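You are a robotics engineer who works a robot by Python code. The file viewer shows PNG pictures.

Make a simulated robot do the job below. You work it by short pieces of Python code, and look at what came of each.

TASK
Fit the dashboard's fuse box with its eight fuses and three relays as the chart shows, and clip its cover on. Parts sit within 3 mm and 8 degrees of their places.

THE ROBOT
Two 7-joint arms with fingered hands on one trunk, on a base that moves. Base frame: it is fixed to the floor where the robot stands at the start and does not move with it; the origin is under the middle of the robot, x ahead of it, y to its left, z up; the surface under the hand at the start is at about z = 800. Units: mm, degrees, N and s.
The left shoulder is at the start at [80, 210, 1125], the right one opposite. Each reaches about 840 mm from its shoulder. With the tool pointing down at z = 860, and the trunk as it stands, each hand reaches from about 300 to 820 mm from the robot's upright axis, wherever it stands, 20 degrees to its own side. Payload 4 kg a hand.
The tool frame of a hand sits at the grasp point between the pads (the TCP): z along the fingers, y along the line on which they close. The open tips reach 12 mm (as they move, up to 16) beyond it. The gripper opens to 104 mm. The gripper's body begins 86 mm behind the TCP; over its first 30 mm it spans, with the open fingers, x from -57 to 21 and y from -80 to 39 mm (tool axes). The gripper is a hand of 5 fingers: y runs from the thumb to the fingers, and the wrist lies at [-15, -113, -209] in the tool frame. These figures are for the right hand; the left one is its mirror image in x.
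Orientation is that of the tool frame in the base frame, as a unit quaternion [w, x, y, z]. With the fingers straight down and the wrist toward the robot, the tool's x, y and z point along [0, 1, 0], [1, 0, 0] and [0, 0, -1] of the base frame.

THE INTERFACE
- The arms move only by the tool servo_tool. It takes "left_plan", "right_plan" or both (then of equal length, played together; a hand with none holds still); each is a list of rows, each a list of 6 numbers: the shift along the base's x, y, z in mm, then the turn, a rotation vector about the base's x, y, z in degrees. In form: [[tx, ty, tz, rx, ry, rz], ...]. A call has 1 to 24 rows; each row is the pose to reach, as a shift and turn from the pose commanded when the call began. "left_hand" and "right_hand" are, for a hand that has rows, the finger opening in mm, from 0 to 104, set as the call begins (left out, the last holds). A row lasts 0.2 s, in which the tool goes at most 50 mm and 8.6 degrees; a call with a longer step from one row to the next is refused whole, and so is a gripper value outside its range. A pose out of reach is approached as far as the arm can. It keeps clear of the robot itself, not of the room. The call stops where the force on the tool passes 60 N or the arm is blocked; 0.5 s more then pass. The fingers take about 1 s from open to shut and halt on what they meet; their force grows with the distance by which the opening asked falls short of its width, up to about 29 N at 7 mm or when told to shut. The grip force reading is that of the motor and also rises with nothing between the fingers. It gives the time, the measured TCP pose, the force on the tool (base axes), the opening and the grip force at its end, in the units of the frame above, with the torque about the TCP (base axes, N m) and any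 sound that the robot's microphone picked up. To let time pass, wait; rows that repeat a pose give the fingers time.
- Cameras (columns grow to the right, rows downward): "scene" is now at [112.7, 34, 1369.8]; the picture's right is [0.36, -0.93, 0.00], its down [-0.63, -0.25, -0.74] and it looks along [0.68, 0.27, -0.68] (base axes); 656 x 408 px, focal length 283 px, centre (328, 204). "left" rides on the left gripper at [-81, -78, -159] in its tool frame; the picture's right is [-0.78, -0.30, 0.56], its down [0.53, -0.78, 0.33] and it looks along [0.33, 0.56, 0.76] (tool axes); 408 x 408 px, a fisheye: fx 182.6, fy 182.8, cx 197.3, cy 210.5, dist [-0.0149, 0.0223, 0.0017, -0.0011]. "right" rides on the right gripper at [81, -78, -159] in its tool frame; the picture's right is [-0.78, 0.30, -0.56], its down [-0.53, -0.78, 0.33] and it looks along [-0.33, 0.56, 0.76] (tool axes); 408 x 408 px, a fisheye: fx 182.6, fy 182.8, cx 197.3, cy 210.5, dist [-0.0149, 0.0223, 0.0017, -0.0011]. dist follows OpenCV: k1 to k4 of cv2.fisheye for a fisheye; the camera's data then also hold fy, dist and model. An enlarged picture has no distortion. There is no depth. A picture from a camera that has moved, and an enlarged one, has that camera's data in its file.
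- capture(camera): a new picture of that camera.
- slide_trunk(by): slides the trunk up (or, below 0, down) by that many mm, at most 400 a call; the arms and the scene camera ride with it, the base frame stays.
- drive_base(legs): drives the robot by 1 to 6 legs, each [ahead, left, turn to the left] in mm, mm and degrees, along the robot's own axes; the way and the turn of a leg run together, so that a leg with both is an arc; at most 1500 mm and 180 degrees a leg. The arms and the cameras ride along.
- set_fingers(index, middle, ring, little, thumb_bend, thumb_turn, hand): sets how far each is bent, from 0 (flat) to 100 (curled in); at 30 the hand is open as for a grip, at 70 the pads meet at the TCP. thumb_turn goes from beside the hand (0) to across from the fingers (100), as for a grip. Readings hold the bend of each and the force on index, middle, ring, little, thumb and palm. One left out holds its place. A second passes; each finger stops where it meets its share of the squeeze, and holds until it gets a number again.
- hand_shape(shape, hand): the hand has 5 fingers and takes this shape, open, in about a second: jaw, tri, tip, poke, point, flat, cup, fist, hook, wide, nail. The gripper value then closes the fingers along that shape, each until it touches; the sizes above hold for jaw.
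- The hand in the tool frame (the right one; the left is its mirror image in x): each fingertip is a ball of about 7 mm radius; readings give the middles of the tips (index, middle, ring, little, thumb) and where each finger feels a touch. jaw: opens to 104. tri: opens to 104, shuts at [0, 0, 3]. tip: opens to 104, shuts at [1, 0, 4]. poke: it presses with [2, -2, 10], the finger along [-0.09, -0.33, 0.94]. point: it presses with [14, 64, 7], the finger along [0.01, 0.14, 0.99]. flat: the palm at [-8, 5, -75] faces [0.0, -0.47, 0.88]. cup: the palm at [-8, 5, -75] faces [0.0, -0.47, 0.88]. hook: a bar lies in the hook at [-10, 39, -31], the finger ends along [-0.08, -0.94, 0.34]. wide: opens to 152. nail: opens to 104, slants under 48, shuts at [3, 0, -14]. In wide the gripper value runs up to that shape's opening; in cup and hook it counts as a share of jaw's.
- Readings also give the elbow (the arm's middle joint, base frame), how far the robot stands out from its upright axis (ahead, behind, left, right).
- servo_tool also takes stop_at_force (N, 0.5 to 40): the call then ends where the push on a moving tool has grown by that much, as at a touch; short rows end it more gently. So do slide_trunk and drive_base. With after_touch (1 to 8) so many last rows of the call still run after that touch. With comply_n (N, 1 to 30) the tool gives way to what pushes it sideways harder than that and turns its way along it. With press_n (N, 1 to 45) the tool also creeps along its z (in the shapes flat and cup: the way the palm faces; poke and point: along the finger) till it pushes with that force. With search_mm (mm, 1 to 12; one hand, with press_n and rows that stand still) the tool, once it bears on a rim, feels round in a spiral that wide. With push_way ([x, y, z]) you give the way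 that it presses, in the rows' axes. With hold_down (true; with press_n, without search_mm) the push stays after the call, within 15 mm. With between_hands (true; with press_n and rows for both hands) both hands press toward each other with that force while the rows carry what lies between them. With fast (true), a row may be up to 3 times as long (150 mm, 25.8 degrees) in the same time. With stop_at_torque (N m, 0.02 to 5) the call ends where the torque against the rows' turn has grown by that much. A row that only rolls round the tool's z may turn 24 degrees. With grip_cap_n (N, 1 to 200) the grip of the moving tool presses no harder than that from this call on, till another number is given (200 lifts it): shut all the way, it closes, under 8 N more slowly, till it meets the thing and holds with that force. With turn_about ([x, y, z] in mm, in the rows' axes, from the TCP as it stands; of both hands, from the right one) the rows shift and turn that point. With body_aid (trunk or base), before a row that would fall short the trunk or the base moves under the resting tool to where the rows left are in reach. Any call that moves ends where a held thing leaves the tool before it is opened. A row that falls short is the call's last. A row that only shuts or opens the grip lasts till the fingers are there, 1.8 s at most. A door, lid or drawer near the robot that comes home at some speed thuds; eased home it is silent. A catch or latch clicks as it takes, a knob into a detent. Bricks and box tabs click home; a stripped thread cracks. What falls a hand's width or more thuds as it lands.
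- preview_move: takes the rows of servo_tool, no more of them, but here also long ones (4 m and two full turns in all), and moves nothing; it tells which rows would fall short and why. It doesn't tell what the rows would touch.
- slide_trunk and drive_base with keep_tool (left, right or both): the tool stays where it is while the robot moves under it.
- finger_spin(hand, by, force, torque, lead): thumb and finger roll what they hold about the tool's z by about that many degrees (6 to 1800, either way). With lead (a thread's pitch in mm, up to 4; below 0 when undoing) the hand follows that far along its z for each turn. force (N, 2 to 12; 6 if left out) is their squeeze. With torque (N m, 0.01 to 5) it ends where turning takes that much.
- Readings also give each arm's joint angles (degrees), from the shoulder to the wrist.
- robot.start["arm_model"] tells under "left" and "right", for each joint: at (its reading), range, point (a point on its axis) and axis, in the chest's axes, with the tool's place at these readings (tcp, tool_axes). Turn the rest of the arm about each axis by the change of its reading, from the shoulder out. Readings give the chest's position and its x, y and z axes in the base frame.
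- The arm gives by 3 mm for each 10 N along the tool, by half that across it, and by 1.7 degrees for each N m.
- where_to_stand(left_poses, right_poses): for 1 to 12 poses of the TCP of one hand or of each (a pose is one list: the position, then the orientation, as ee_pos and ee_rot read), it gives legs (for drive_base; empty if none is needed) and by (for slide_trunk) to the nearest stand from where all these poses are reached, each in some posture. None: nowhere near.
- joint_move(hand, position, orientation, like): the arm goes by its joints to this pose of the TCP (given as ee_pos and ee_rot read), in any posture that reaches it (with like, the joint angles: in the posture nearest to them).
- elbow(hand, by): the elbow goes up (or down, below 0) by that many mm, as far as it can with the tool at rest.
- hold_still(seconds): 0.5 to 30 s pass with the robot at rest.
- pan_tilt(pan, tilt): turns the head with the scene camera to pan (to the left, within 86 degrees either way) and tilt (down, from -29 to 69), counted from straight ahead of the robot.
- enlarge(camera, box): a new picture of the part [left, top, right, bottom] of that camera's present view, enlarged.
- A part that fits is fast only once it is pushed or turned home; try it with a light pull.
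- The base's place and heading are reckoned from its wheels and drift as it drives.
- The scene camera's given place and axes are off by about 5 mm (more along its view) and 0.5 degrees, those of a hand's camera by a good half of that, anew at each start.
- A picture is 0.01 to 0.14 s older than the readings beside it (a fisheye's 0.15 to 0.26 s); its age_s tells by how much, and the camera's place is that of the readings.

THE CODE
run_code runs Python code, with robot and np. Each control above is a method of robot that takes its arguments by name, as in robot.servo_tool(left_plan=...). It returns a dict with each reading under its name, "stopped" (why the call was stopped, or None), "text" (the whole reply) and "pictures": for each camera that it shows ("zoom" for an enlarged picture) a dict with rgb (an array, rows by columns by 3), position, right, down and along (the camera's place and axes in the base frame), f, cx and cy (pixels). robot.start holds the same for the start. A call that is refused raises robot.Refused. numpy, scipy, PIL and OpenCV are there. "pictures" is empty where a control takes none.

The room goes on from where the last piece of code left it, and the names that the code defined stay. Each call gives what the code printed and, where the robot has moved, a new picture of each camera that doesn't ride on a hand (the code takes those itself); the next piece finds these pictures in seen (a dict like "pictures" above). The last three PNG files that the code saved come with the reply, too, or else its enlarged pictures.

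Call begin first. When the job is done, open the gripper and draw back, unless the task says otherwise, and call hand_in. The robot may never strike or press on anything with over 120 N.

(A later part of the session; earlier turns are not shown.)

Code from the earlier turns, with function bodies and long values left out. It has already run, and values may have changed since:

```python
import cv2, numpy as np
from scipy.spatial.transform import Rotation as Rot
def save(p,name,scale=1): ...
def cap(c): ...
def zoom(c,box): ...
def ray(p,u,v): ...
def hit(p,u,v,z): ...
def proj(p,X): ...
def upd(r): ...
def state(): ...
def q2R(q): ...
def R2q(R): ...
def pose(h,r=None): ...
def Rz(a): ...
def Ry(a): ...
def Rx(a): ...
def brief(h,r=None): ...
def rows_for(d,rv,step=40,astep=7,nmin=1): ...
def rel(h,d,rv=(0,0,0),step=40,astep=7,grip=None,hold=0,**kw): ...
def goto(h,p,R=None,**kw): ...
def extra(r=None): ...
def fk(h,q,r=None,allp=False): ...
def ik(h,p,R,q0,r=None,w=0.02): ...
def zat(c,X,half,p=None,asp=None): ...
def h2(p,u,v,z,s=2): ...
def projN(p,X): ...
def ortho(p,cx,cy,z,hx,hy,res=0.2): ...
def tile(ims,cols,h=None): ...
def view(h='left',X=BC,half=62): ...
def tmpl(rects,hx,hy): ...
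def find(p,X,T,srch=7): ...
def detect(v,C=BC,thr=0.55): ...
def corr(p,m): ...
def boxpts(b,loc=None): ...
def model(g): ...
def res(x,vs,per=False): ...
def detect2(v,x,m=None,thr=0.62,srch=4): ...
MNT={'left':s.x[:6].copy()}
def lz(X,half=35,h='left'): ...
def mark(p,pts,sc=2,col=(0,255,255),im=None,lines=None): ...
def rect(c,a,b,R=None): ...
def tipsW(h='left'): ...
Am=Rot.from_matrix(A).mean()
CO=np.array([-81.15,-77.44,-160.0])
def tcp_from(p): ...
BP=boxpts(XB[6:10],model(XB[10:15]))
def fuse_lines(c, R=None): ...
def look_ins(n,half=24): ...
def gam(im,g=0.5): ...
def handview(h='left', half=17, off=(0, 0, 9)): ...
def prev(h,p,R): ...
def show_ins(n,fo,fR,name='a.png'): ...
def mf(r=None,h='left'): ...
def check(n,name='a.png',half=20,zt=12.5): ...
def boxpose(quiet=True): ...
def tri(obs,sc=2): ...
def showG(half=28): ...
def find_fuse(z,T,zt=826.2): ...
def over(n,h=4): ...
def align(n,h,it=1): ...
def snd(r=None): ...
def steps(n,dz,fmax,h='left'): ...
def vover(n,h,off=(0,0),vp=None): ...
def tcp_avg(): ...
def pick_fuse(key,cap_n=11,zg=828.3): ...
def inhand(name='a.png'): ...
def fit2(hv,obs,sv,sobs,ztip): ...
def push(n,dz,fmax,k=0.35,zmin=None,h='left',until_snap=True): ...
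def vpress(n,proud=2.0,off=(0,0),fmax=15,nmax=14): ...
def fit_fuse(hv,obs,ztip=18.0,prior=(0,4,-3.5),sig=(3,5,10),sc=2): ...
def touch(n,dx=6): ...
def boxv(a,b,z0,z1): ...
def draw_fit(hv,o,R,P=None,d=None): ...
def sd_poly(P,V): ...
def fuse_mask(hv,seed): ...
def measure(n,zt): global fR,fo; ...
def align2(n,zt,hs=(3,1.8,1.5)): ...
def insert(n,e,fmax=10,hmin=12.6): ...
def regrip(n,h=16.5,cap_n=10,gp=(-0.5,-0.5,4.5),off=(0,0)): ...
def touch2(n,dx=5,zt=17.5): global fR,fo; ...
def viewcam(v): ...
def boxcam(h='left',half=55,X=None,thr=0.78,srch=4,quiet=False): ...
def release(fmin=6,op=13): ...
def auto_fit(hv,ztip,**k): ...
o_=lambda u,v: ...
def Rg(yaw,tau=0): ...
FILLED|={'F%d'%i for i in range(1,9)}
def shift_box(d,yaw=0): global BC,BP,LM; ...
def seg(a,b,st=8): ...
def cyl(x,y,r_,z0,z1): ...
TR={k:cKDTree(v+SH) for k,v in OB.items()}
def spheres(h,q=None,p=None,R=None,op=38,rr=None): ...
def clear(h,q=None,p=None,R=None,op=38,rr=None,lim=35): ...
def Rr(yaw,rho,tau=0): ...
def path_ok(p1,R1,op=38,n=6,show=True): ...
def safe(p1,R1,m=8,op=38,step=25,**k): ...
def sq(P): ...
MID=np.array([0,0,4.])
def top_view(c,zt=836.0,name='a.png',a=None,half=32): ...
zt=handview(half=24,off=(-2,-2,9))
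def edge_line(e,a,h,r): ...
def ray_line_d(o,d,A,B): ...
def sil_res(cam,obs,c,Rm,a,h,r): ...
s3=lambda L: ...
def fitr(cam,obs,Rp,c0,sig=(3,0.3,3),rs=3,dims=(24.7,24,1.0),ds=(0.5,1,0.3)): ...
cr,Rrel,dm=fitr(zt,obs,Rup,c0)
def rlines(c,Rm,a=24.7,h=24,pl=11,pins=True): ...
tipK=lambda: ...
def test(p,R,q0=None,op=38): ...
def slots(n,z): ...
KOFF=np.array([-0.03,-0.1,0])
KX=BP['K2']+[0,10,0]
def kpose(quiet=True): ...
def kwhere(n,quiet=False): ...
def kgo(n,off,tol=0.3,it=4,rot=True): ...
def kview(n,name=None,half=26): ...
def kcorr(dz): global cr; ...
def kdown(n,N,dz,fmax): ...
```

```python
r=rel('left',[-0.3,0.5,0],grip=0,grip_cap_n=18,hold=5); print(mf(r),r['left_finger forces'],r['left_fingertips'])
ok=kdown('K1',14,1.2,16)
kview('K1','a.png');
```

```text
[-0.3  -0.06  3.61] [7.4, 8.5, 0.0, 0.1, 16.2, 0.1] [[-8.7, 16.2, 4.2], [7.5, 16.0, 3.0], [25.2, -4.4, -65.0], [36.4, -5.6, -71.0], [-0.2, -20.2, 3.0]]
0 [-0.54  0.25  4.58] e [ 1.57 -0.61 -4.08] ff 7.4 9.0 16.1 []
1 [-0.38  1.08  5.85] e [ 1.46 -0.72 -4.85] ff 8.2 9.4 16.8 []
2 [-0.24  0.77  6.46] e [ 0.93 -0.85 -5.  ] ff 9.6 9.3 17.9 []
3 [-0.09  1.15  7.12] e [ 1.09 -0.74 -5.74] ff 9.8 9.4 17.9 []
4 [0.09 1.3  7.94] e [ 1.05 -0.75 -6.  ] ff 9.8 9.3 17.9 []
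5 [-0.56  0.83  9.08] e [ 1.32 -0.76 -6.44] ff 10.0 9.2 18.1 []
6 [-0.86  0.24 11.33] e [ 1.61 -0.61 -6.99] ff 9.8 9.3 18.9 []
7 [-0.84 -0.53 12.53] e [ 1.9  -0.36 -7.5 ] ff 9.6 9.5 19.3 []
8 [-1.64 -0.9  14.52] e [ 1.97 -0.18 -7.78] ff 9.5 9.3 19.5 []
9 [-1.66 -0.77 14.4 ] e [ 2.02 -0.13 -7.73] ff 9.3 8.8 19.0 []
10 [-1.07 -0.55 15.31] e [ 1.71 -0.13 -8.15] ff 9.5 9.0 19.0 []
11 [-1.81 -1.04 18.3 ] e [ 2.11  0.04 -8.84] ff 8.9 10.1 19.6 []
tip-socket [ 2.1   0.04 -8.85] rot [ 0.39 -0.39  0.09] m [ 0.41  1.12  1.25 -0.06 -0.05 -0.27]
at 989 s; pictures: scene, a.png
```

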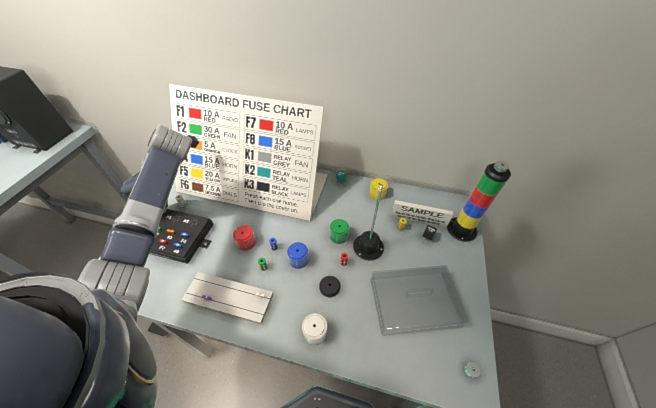

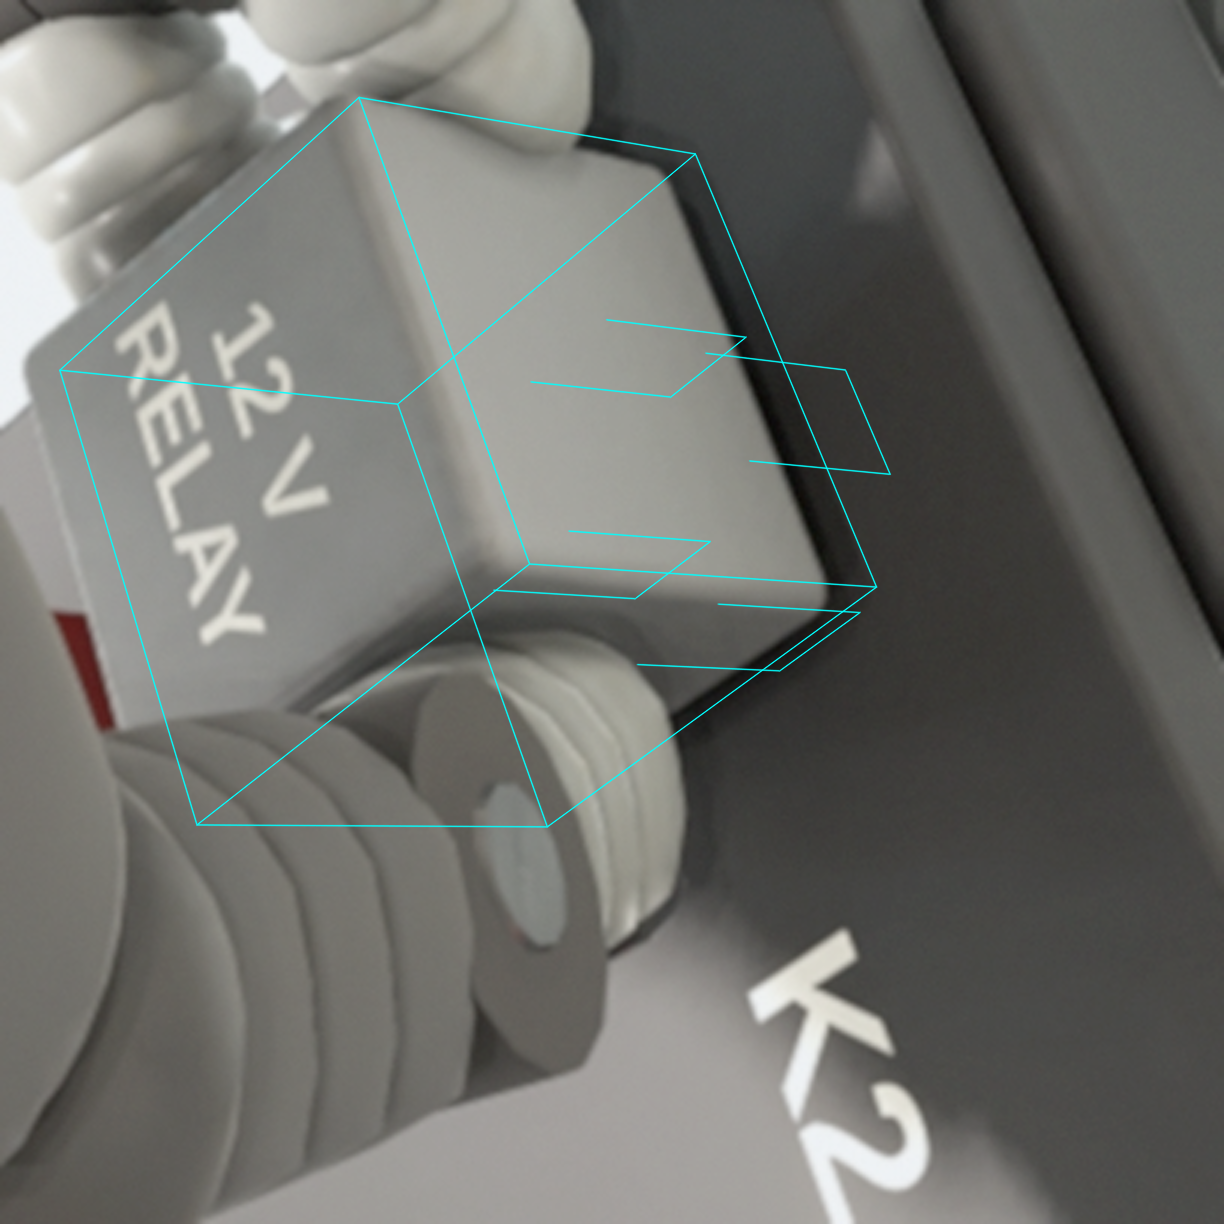

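```python
def seated(n,dz=0,half=26,name=None,X=None):
    t,R,p,m=kpose(); c=BP[n]+KOFF+[0,0,24+dz]
    z=corr(corr(zat('left',c-[0,0,12],half,p),MNT['left']),m); z['rgb']=gam(z['rgb'],0.7)
    im=mark(z,[],sc=3,lines=rlines(c,Rz(0.2),25.2,24,pins=False))
    if name: save(im,name)
    return im
ok=kdown('K1',8,1.0,26)
seated('K1',name='a.png');
```

```text
0 [-0.72 -0.15 18.5 ] e [ 2.08  0.05 -8.87] ff 8.8 10.2 19.6 []
1 [-0.69 -1.09 18.52] e [ 2.09  0.08 -8.92] ff 9.0 10.0 19.8 []
2 [-1.5   0.23 20.04] e [ 2.18 -0.15 -9.2 ] ff 9.4 10.5 19.5 []
3 [-1.71 -0.76 22.2 ] e [ 2.22  0.09 -9.69] ff 9.0 10.4 20.5 []
4 [-1.19 -0.73 18.75] e [  1.74   0.01 -13.12] ff 9.1 9.9 19.7 ['heard: snap']
at 997 s; pictures: scene, a.png
```

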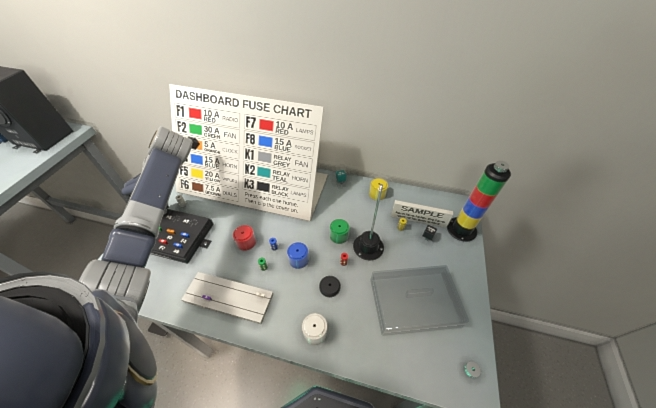

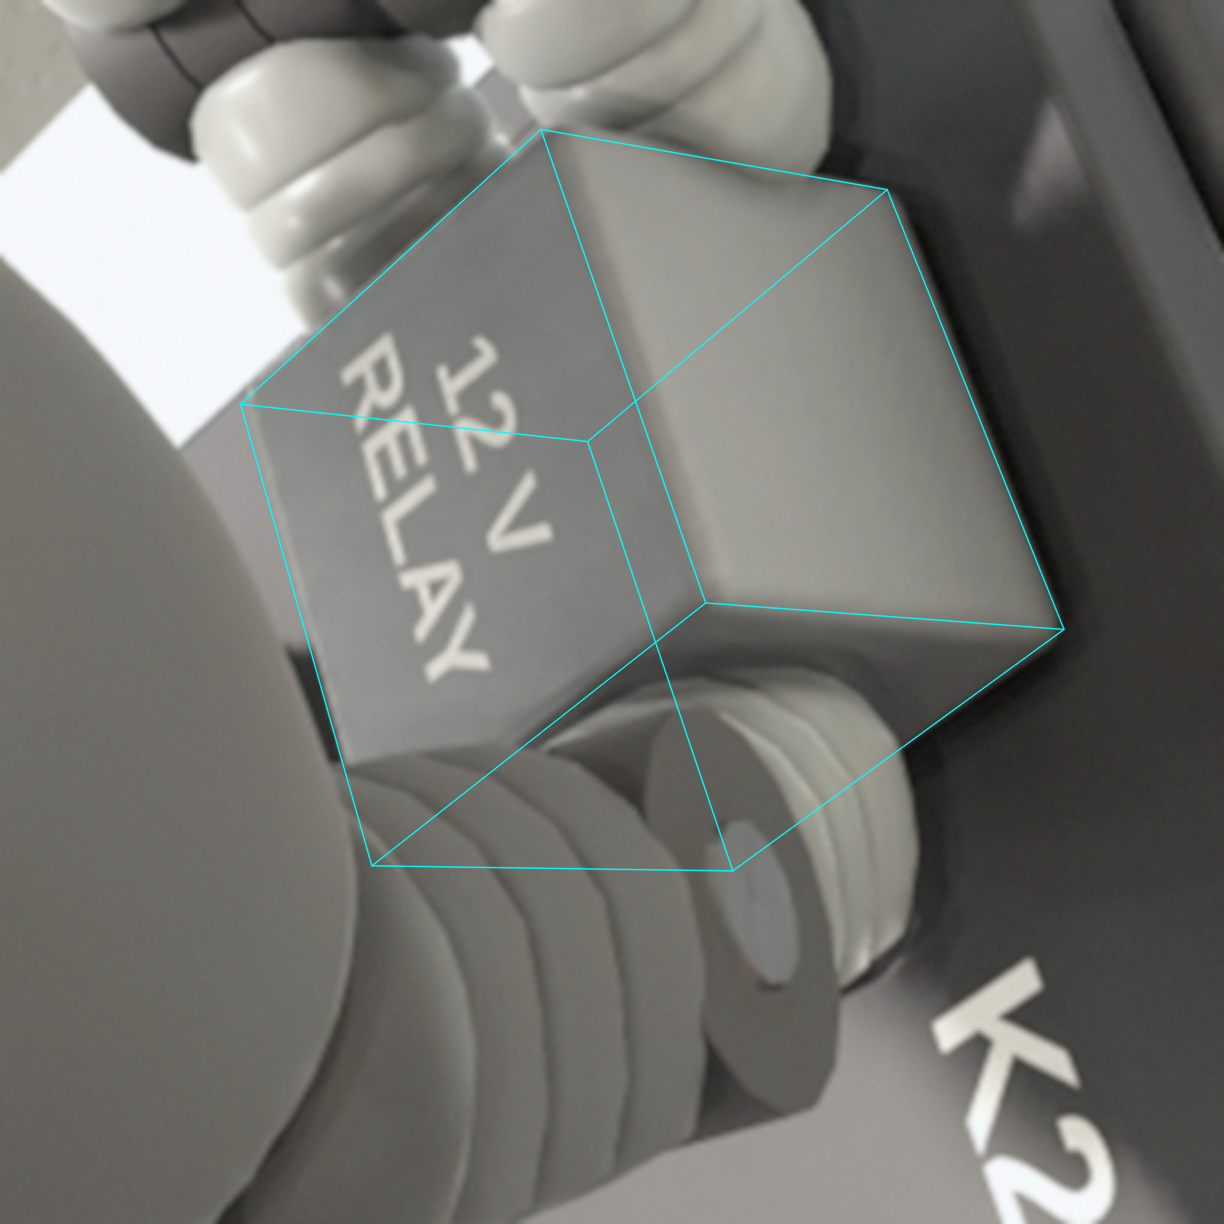

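```python
def krelease(op=36,fmin=4):
    for i in range(10):
        f=mf()[2]
        if f<fmin: break
        rel('left',[0,0,min(4,max(0.8,(f-fmin+1.5)*0.45))],hold=3); print('unload',mf(),snd())
    r=rel('left',[0,0,0],grip=op,hold=6,grip_cap_n=10); print(mf(r),snd(r),r['left_finger forces'],r['left_gripper_width'])
    r=rel('left',[0,0,30],step=6,hold=1); print(mf(),snd(r)); state()
krelease(); FILLED.add('K1')
seated('K1',name='a.png');
```

```text
unload [-0.47 -0.44 13.47] []
unload [-0.95 -0.46  8.29] []
unload [-0.67  0.7   3.99] []
[ 0.13  0.25 -0.08] [] [0.1, 0.0, 0.1, 0.0, 0.0, 0.0] 36.9
[1.  0.8 0.2] []
at 1005 s; pictures: scene, a.png
```

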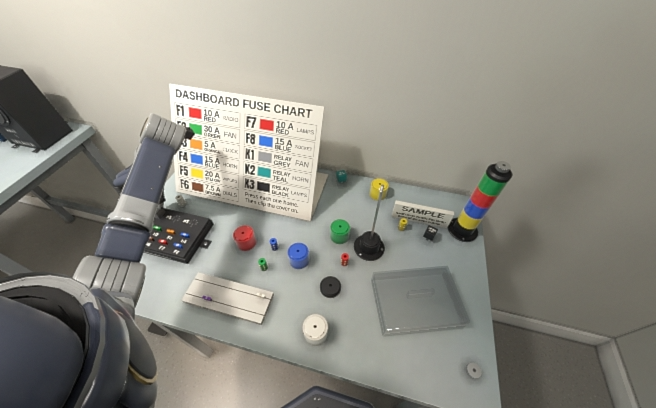

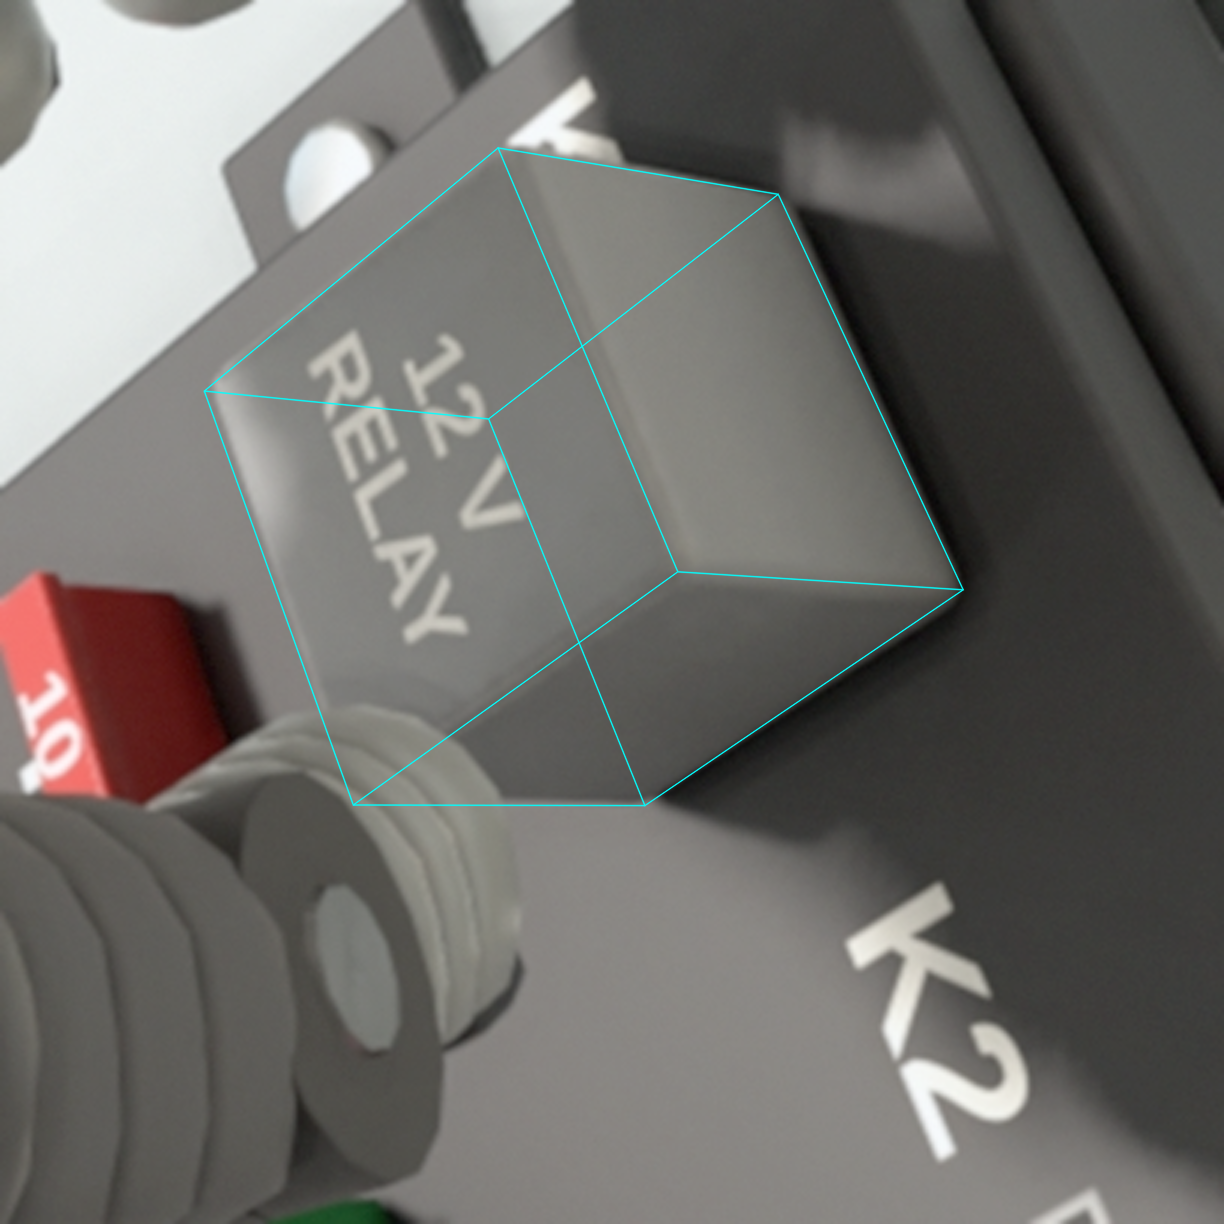

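```python
q=None
ct=np.array([962.6,289.1,827.0])
for p,R in (([660,690,930],Rr(45,10)),([630,600,950],Rr(10,0)),([660,420,960],Rr(10,0,10)),([780,290,950],Rr(25,0,20)),([880,275,910],Rr(31,0,22)),([940,280,880],Rr(31,0,18))):
    q=test(p,R,q,op=34)
for tau in (5,10,15,20):
    for rho in (0,-8):
        R=Rr(31,rho,tau); print(tau,rho,end=' '); test(ct-R.apply(MID),R,q,op=34)
for k,v in TR.items(): print(k,v.data.min(0).round(),v.data.max(0).round())
```

```text
[ 78.  43. -51.  97.  13. -92.  21.] 0 elbow [350. 551. 970.] []
[ 89.  37. -47. 110.  43. -95.  -9.] 0 elbow [313. 525. 949.] []
[ 75.  19. -64. 133.  13. -93.  12.] 0 elbow [330. 445. 910.] []
[ 25.  37. -64. 106. -18. -97.  60.] 0 elbow [473. 443. 951.] [(35, 'cam', 'rod')]
[ 12.  47. -59.  77. -18. -86.  73.] 0 elbow [527. 414. 983.] [(-6, 'wrist', 'rod'), (0, 'neck', 'rod'), (3, 'strut', 'rod'), (6, 'fore', 'rod'), (15, 'palm', 'chart'), (27, 'cam', 'rod')]
[  6.  54. -54.  57. -11. -75.  74.] 0 elbow [ 555.  395. 1009.] [(-10, 'wrist', 'rod'), (2, 'fore', 'rod'), (17, 'palm', 'chart'), (20, 'neck', 'rod'), (26, 'fing', 'wall')]
5 0 [  1.  60. -47.  36.   2. -65.  66.] 0 elbow [ 575.  373. 1033.] [(-2, 'fing', 'wall'), (4, 'palm', 'wall'), (22, 'neck', 'chart'), (33, 'palm', 'chart')]
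5 -8 [  6.  55. -47.  44.   3. -62.  68.] 0 elbow [ 560.  394. 1015.] [(0, 'fing', 'wall'), (5, 'neck', 'chart'), (9, 'palm', 'wall'), (25, 'palm', 'chart')]
10 0 [  2.  57. -50.  40.  -3. -65.  71.] 0 elbow [ 568.  378. 1023.] [(0, 'fing', 'wall'), (9, 'palm', 'wall'), (25, 'neck', 'chart'), (31, 'palm', 'chart'), (34, 'wrist', 'rod')]
10 -8 [  7.  53. -50.  47.  -3. -61.  73.] 0 elbow [ 553.  397. 1006.] [(3, 'fing', 'wall'), (10, 'neck', 'chart'), (13, 'palm', 'wall'), (21, 'palm', 'chart')]
15 0 [  3.  55. -53.  43.  -9. -65.  76.] 0 elbow [ 562.  381. 1015.] [(3, 'fing', 'wall'), (13, 'palm', 'wall'), (18, 'wrist', 'rod'), (27, 'fore', 'rod'), (29, 'neck', 'chart'), (30, 'palm', 'chart')]
15 -8 [  7.  51. -52.  49.  -9. -61.  79.] 0 elbow [ 547.  398. 1000.] [(6, 'fing', 'wall'), (15, 'neck', 'chart'), (18, 'palm', 'wall'), (19, 'palm', 'chart'), (26, 'wrist', 'rod')]
20 0 [  3.  53. -56.  44. -14. -64.  81.] 0 elbow [ 556.  383. 1008.] [(4, 'wrist', 'rod'), (5, 'fing', 'wall'), (14, 'fore', 'rod'), (19, 'palm', 'wall'), (30, 'palm', 'chart'), (33, 'neck', 'chart')]
20 -8 [  7.  50. -55.  50. -16. -61.  85.] 0 elbow [541. 398. 994.] [(6, 'fing', 'wall'), (12, 'wrist', 'rod'), (19, 'palm', 'chart'), (20, 'neck', 'chart'), (24, 'fore', 'rod'), (24, 'palm', 'wall')]
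rod [749. 159. 800.] [ 757.  166. 1032.]
chart [784. 334. 803.] [ 940.  742. 1063.]
tower [840. -85. 800.] [ 893.  -32. 1070.]
wall [1000.  -96.  800.] [1000.  494. 1200.]
glens [740. 221. 800.] [789. 270. 844.]
ylens [917. 144. 800.] [966. 193. 843.]
sign [866. -30. 800.] [866. 114. 855.]
ylamp [821.  81. 800.] [839.  98. 834.]
wlamp [739. 696. 800.] [757. 713. 834.]
rlens [662. 457. 800.] [711. 506. 844.]
blens [642. 314. 800.] [691. 363. 844.]
base [729. 138. 800.] [778. 187. 846.]
at 1005 s; pictures: none, as the robot has not moved
```

```python
for tau,rho in ((12,0),(12,4),(15,0),(15,4),(10,4)):
    R=Rr(31,rho,tau); g=ct-R.apply(MID); print('---',tau,rho)
    qq=q
    for dx,z in ((-25,1000),(-25,960),(-20,920),(-12,880),(-5,850),(0,0)):
        p=g+[dx,0,0]; 
        if z: p[2]=z
        qq=test(p,R,qq,op=34)
print('in'); qq=None
for p,R in (([630,600,960],Rr(10,0)),([680,440,1010],Rr(10,0,15)),([790,320,1020],Rr(20,0,20)),([860,285,1010],Rr(28,2,18)),([937,286,1000],Rr(31,2,14))):
    qq=test(p,R,qq,op=34)
```

```text
--- 12 0
[  7.  65. -47.  63.   1. -89.  60.] 0 elbow [ 587.  400. 1060.] [(-5, 'palm', 'chart'), (23, 'fing', 'chart'), (26, 'fing', 'wall')]
[  7.  61. -48.  62.  -1. -85.  63.] 0 elbow [ 577.  401. 1041.] [(-6, 'palm', 'chart'), (26, 'fing', 'wall')]
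[  7.  59. -50.  58.  -3. -80.  65.] 0 elbow [ 569.  399. 1029.] [(1, 'palm', 'chart'), (21, 'fing', 'wall'), (31, 'palm', 'wall'), (34, 'neck', 'chart')]
[  5.  57. -51.  52.  -4. -73.  68.] 0 elbow [ 565.  393. 1022.] [(13, 'fing', 'wall'), (13, 'palm', 'chart'), (23, 'palm', 'wall'), (24, 'neck', 'chart'), (24, 'wrist', 'rod'), (34, 'fore', 'rod')]
[  4.  56. -51.  46.  -5. -68.  71.] 0 elbow [ 565.  385. 1019.] [(7, 'fing', 'wall'), (16, 'palm', 'wall'), (20, 'palm', 'chart'), (24, 'neck', 'chart'), (24, 'wrist', 'rod'), (33, 'fore', 'rod')]
[  2.  56. -51.  41.  -6. -65.  73.] 0 elbow [ 566.  379. 1020.] [(1, 'fing', 'wall'), (11, 'palm', 'wall'), (27, 'neck', 'chart'), (27, 'wrist', 'rod'), (30, 'palm', 'chart'), (35, 'fore', 'rod')]
--- 12 4
[  5.  67. -48.  59.   0. -90.  58.] 0 elbow [ 593.  392. 1068.] [(-4, 'palm', 'chart'), (24, 'fing', 'wall'), (26, 'fing', 'chart'), (33, 'palm', 'wall')]
[  5.  63. -49.  58.  -1. -86.  61.] 0 elbow [ 583.  393. 1049.] [(-4, 'palm', 'chart'), (24, 'fing', 'wall'), (33, 'palm', 'wall')]
[  5.  60. -50.  55.  -3. -81.  64.] 0 elbow [ 576.  390. 1037.] [(7, 'palm', 'chart'), (19, 'fing', 'wall'), (28, 'palm', 'wall')]
[  3.  59. -51.  48.  -4. -75.  67.] 0 elbow [ 572.  383. 1030.] [(11, 'fing', 'wall'), (20, 'palm', 'chart'), (20, 'palm', 'wall'), (22, 'wrist', 'rod'), (29, 'fore', 'rod'), (31, 'neck', 'chart')]
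[  1.  58. -52.  42.  -5. -70.  69.] 0 elbow [ 572.  375. 1028.] [(5, 'fing', 'wall'), (13, 'palm', 'wall'), (22, 'wrist', 'rod'), (27, 'fore', 'rod'), (27, 'palm', 'chart'), (31, 'neck', 'chart')]
[ -0.  58. -52.  37.  -5. -66.  71.] 0 elbow [ 573.  368. 1029.] [(-1, 'fing', 'wall'), (8, 'palm', 'wall'), (26, 'wrist', 'rod'), (29, 'fore', 'rod'), (34, 'neck', 'chart')]
--- 15 0
[  7.  64. -48.  65.  -2. -88.  62.] 0 elbow [ 584.  402. 1054.] [(-2, 'palm', 'chart'), (22, 'fing', 'chart'), (28, 'fing', 'wall')]
[  8.  60. -50.  63.  -4. -84.  64.] 0 elbow [ 573.  403. 1036.] [(-8, 'palm', 'chart'), (28, 'fing', 'wall')]
[  7.  57. -51.  60.  -6. -79.  67.] 0 elbow [ 566.  401. 1024.] [(1, 'palm', 'chart'), (23, 'fing', 'wall'), (29, 'wrist', 'rod'), (34, 'palm', 'wall')]
[  6.  56. -52.  53.  -7. -73.  71.] 0 elbow [ 562.  394. 1017.] [(13, 'wrist', 'rod'), (14, 'palm', 'chart'), (15, 'fing', 'wall'), (24, 'fore', 'rod'), (25, 'palm', 'wall'), (28, 'neck', 'chart')]
[  4.  55. -53.  47.  -8. -68.  74.] 0 elbow [ 561.  387. 1015.] [(8, 'fing', 'wall'), (14, 'wrist', 'rod'), (19, 'palm', 'wall'), (21, 'palm', 'chart'), (25, 'fore', 'rod'), (26, 'neck', 'chart')]
[  3.  55. -53.  43.  -9. -65.  76.] 0 elbow [ 562.  381. 1015.] [(3, 'fing', 'wall'), (13, 'palm', 'wall'), (18, 'wrist', 'rod'), (27, 'fore', 'rod'), (29, 'neck', 'chart'), (30, 'palm', 'chart')]
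--- 15 4
[  6.  66. -49.  62.  -2. -90.  60.] 0 elbow [ 589.  395. 1062.] [(-1, 'palm', 'chart'), (26, 'fing', 'chart'), (27, 'fing', 'wall')]
[  6.  62. -51.  60.  -4. -86.  63.] 0 elbow [ 579.  396. 1044.] [(-4, 'palm', 'chart'), (27, 'fing', 'wall')]
[  5.  59. -52.  56.  -6. -81.  66.] 0 elbow [ 572.  393. 1032.] [(6, 'palm', 'chart'), (22, 'fing', 'wall'), (26, 'wrist', 'rod'), (31, 'palm', 'wall')]
[  4.  57. -53.  50.  -7. -75.  69.] 0 elbow [ 569.  386. 1025.] [(10, 'wrist', 'rod'), (14, 'fing', 'wall'), (19, 'fore', 'rod'), (19, 'palm', 'chart'), (23, 'palm', 'wall'), (34, 'neck', 'chart')]
[  2.  57. -53.  44.  -8. -70.  72.] 0 elbow [ 568.  378. 1023.] [(7, 'fing', 'wall'), (13, 'wrist', 'rod'), (16, 'palm', 'wall'), (20, 'fore', 'rod'), (28, 'palm', 'chart'), (33, 'neck', 'chart')]
[  0.  57. -53.  39.  -8. -66.  74.] 0 elbow [ 569.  371. 1023.] [(2, 'fing', 'wall'), (11, 'palm', 'wall'), (17, 'wrist', 'rod'), (22, 'fore', 'rod')]
--- 10 4
[  5.  68. -47.  58.   2. -91.  57.] 0 elbow [ 595.  390. 1072.] [(-6, 'palm', 'chart'), (23, 'fing', 'wall'), (27, 'fing', 'chart'), (31, 'palm', 'wall')]
[  5.  64. -48.  57.   0. -87.  60.] 0 elbow [ 585.  391. 1053.] [(-4, 'palm', 'chart'), (23, 'fing', 'wall'), (31, 'palm', 'wall')]
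[  4.  61. -49.  53.  -1. -82.  63.] 0 elbow [ 579.  389. 1041.] [(6, 'palm', 'chart'), (18, 'fing', 'wall'), (26, 'palm', 'wall')]
[  3.  60. -50.  47.  -2. -75.  65.] 0 elbow [ 575.  382. 1034.] [(10, 'fing', 'wall'), (18, 'palm', 'wall'), (19, 'palm', 'chart'), (29, 'neck', 'chart'), (30, 'wrist', 'rod')]
[  1.  59. -50.  41.  -3. -70.  68.] 0 elbow [ 574.  373. 1032.] [(3, 'fing', 'wall'), (11, 'palm', 'wall'), (27, 'palm', 'chart'), (29, 'neck', 'chart'), (29, 'wrist', 'rod'), (32, 'fore', 'rod')]
[ -1.  59. -51.  36.  -3. -66.  69.] 0 elbow [ 575.  366. 1032.] [(-2, 'fing', 'wall'), (6, 'palm', 'wall'), (33, 'neck', 'chart'), (33, 'wrist', 'rod'), (34, 'fore', 'rod')]
in
[ 84.  36. -40. 111.  42. -99. -11.] 0 elbow [330. 520. 945.] []
[ 65.  29. -50. 132.  20. -96.  15.] 0 elbow [367. 484. 928.] []
[  27.   45.  -55.  111.   -6. -100.   49.] 0 elbow [498. 462. 977.] []
[ 12.  56. -51.  87.  -7. -99.  58.] 0 elbow [ 555.  421. 1016.] [(33, 'fing', 'chart')]
[  5.  65. -46.  62.  -3. -89.  60.] 0 elbow [ 587.  392. 1057.] [(-1, 'palm', 'chart'), (26, 'fing', 'chart'), (27, 'fing', 'wall')]
at 1005 s; pictures: none, as the robot has not moved
```

```python
import itertools
Rf=Rr(31,-2,12); gf=ct-Rf.apply(MID); print(gf)
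qq=test(gf,Rf,q,op=34)
def score(p,R,q0,op=34):
    q_,e_=ik('left',np.array(p,float),R,list(q0)); c=clear('left',q_,op=op,lim=60); 
    c=[(d+(7 if b=='wall' else 0),a,b) for d,a,b in c]
    return (min(c) if c else (60,)),q_,e_
for z in (860,890,930,970,1010):
    best=[]
    for dx,dy,yaw,tau in itertools.product((-30,-15,-5),(-45,-30,-15,0),(22,31),(6,12)):
        s_,q_,e_=score([gf[0]+dx,gf[1]+dy,z],Rr(yaw,-2,tau),qq)
        if e_<1: best.append((s_,dx,dy,yaw,tau))
    best.sort(reverse=True); print(z,best[:4])
```

```text
[961.82 288.79 830.91]
[  3.  55. -51.  43.  -6. -64.  73.] 0 elbow [ 562.  384. 1016.] [(3, 'fing', 'wall'), (12, 'palm', 'wall'), (23, 'neck', 'chart'), (27, 'palm', 'chart'), (29, 'wrist', 'rod')]
860 [((20, 'wrist', 'rod'), -30, -30, 22, 6), ((20, 'fing', 'wall'), -15, -15, 31, 6), ((20, 'fing', 'wall'), -15, -30, 31, 6), ((19, 'palm', 'chart'), -30, -15, 31, 6)]
890 [((25, 'palm', 'chart'), -30, -30, 31, 6), ((24, 'wrist', 'rod'), -30, -45, 22, 6), ((23, 'palm', 'chart'), -30, -30, 22, 6), ((20, 'fing', 'wall'), -15, -30, 31, 6)]
930 [((32, 'wrist', 'rod'), -30, -45, 22, 12), ((31, 'palm', 'chart'), -30, -45, 31, 6), ((31, 'palm', 'chart'), -30, -45, 22, 6), ((27, 'wrist', 'rod'), -30, -45, 31, 12)]
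970 [((30, 'palm', 'chart'), -30, -45, 31, 12), ((29, 'palm', 'chart'), -30, -45, 22, 12), ((28, 'palm', 'chart'), -30, -45, 22, 6), ((27, 'palm', 'chart'), -30, -45, 31, 6)]
1010 [((34, 'palm', 'chart'), -30, -45, 31, 12), ((31, 'palm', 'chart'), -30, -45, 22, 12), ((29, 'palm', 'chart'), -30, -45, 31, 6), ((28, 'palm', 'chart'), -30, -45, 22, 6)]
at 1005 s; pictures: none, as the robot has not moved
```

```python
r=rel('left',[0,0,20],grip=34,hold=1)
for p,R in (([660,690,940],Rr(45,10)),([630,600,960],Rr(10,0)),([680,440,1010],Rr(10,0,15)),([790,310,1030],Rr(20,0,18)),([870,260,1030],Rr(26,0,14)),([930,244,1010],Rr(28,-2,12))):
    safe(p,R,op=34,m=15)
state(); l=cap('left'); save(mark(l,[]),'l.png')
z=lz([962,289,820],45); z['rgb']=gam(z['rgb'],0.7); save(mark(z,[],lines=rlines(np.array([962.6,289.1,836]),Rz(31),25.2,24)),'a.png')
```

```text
path []
left pos [660.6 691.3 939.6] rot [ 9.58  4.08 44.89] F [0.4 0.1 0.2] w 34.8 gf 0.0 stop None
  now [] [354.4, 553.3, 971.3] []
  path []
left pos [628.  598.4 960. ] rot [ 0.   -0.16 10.3 ] F [ 0.4  0.  -0.3] w 34.8 gf 0.1 stop None
  now [] [314.3, 530.9, 952.0] []
  path []
left pos [ 679.9  440.9 1009.3] rot [  1.38 -15.21   9.52] F [ 0.1  0.7 -0.2] w 34.8 gf 0.1 stop None
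  now [] [359.0, 500.5, 935.3] []
  path []
left pos [ 792.5  310.2 1029.4] rot [  3.03 -17.41  20.11] F [-0.4  0.2 -0.5] w 34.8 gf 0.0 stop None
  now [] [520.5, 473.2, 1000.9] []
  path []
left pos [ 869.8  259.3 1030.6] rot [  3.2  -13.69  25.98] F [ 0.5 -0.9  0.2] w 34.8 gf 0.0 stop None
  now [] [577.0, 416.2, 1047.8] []
  path [(34, 'fing', 'wall'), (34, 'palm', 'chart')]
left pos [ 931.1  246.1 1009.3] rot [  1.15 -12.63  28.14] F [-0.1 -0.2 -0.5] w 34.8 gf 0.0 stop None
  now [(35, 'palm', 'chart')] [593.0, 390.6, 1067.8] []
at 1017 s; pictures: scene, l.png, a.png
```

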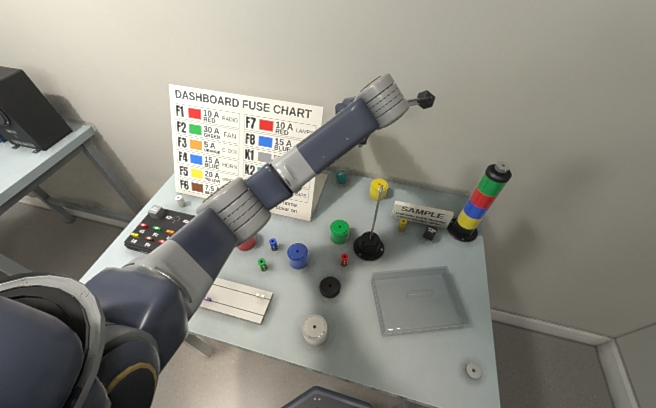

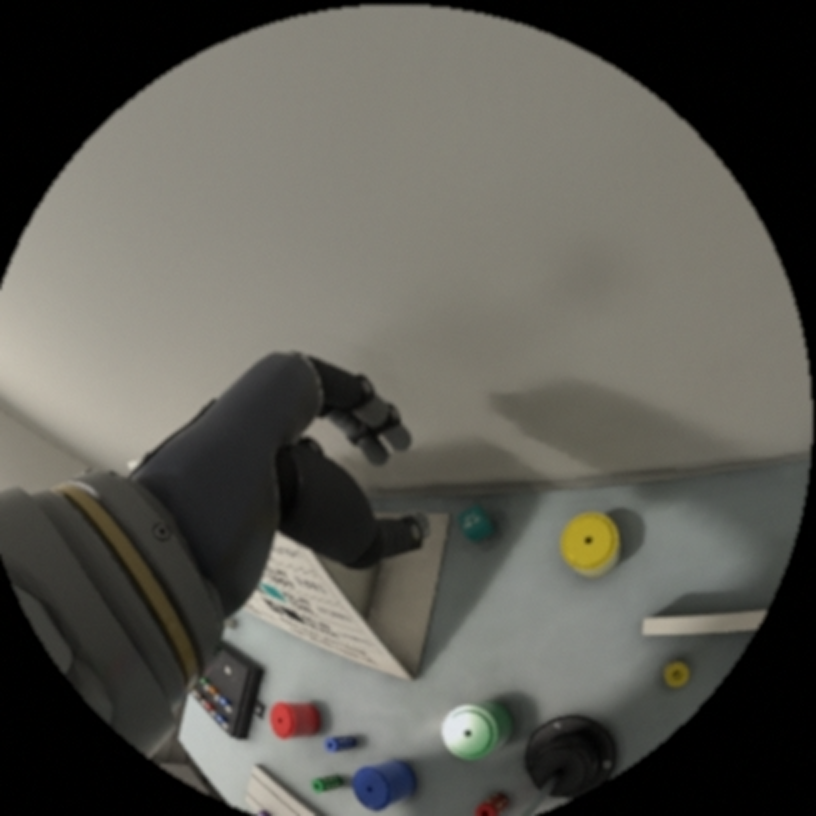

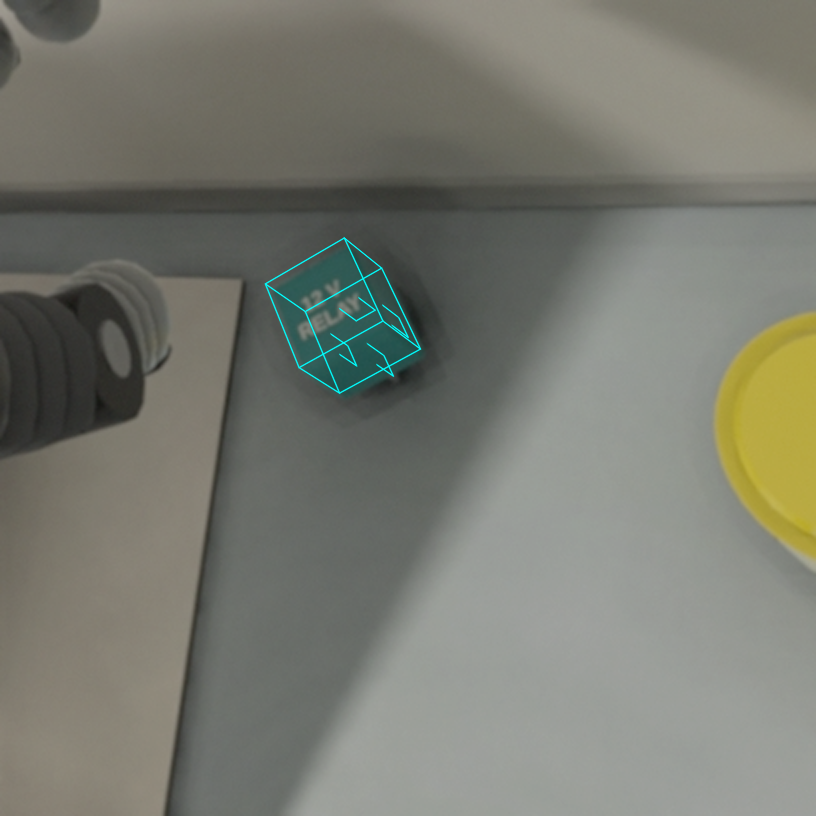

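```python
print(z['position'])
for uv in ((450,209),(700,204),(100,213)): print('edge',h2(z,*uv,800.5))
for uv in ((450,186),(700,181),(100,190)): print('strip',h2(z,*uv,800.5),h2(z,*uv,100))
print('chart foot',h2(z,244,280,803),h2(z,168,812,803))
zA=z
for p,R in (([930,245,960],Rr(28,-2,12)),([930,246,925],Rr(28,-2,10)),([934,259,890],Rr(31,-2,7))):
    safe(p,R,op=34,m=12,stop_at_force=6)
state(); l=cap('left'); save(mark(l,[]),'l.png')
z=lz([962,289,820],45); z['rgb']=gam(z['rgb'],0.7); save(mark(z,[],lines=rlines(np.array([962.6,289.1,836]),Rz(31),25.2,24)),'a.png')
```

```text
[ 866.92  124.77 1151.77]
edge [1001.14  271.18  800.5 ]
edge [1001.97  205.89  800.5 ]
edge [1000.68  393.01  800.5 ]
strip [1008.05  271.66  800.5 ] [1289.47  564.58  100.  ]
strip [1008.15  205.77  800.5 ] [1289.8  367.3  100. ]
strip [1008.93  394.94  800.5 ] [1292.12  933.71  100.  ]
chart foot [978.2  332.59 803.  ] [840.37 332.52 803.  ]
  path [(28, 'palm', 'chart'), (28, 'palm', 'chart'), (29, 'palm', 'chart')]
left pos [928.9 243.5 959.3] rot [  0.66 -12.14  28.05] F [ 0.5 -1.2  0.7] w 34.8 gf 0.1 stop None
  now [(31, 'palm', 'chart')] [575.1, 388.9, 1044.4] []
  path [(30, 'palm', 'chart'), (30, 'palm', 'chart'), (31, 'palm', 'chart')]
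left pos [928.2 244.  926.9] rot [  0.33 -10.49  28.03] F [0.  0.1 0.3] w 34.8 gf 0.0 stop None
  now [(28, 'wrist', 'rod'), (34, 'palm', 'chart')] [570.7, 396.2, 1031.8] []
  path [(22, 'wrist', 'rod'), (22, 'wrist', 'rod'), (23, 'wrist', 'rod')]
left pos [934.2 260.2 890. ] rot [ 0.25 -7.31 31.38] F [0.1 1.  0. ] w 34.8 gf 0.0 stop None
  now [(20, 'wrist', 'rod'), (28, 'fing', 'wall'), (28, 'fore', 'rod'), (28, 'palm', 'chart')] [573.4, 389.0, 1026.5] []
at 1025 s; pictures: scene, l.png, a.png
```

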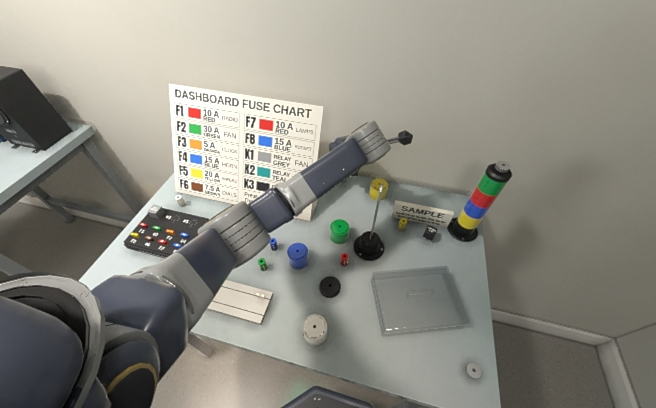

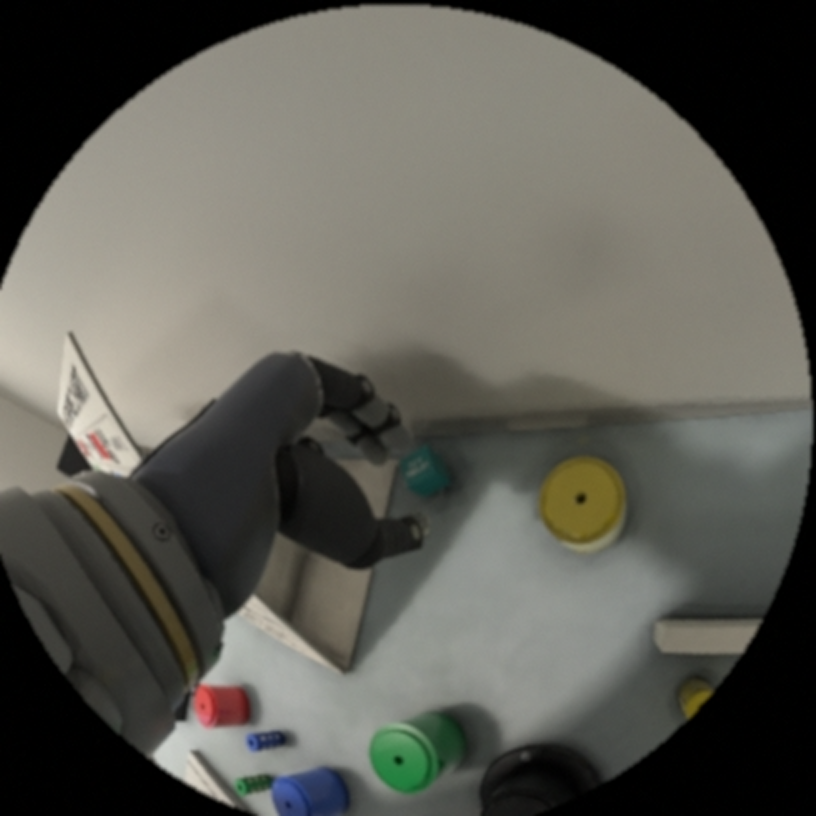

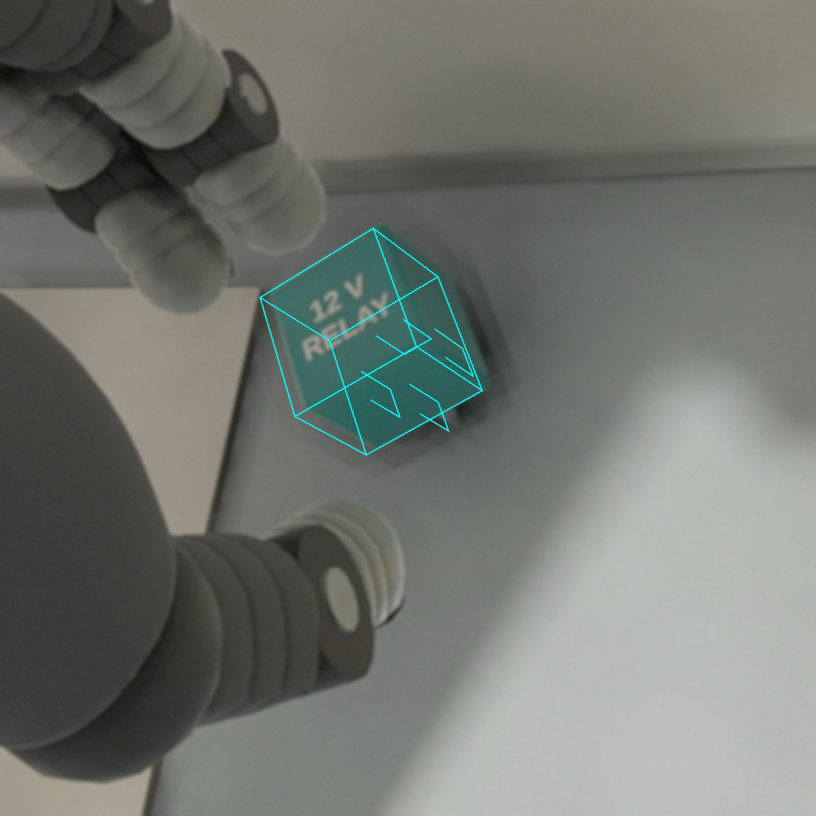

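```python
print('strip',h2(z,450,157,800.5),h2(z,700,147,800.5),'edge',h2(z,450,186,800.5),z['position'])
g=top_view([964,287.5],835.5,a=31)
```

```text
strip [1010.38  293.75  800.5 ] [1009.22  241.25  800.5 ] edge [1003.84  292.57  800.5 ] [ 890.28  141.56 1044.1 ]
grip point [935.21 259.08 886.6 ] minus centre [-28.79 -28.42]
at 1025 s; pictures: scene, a.png
```

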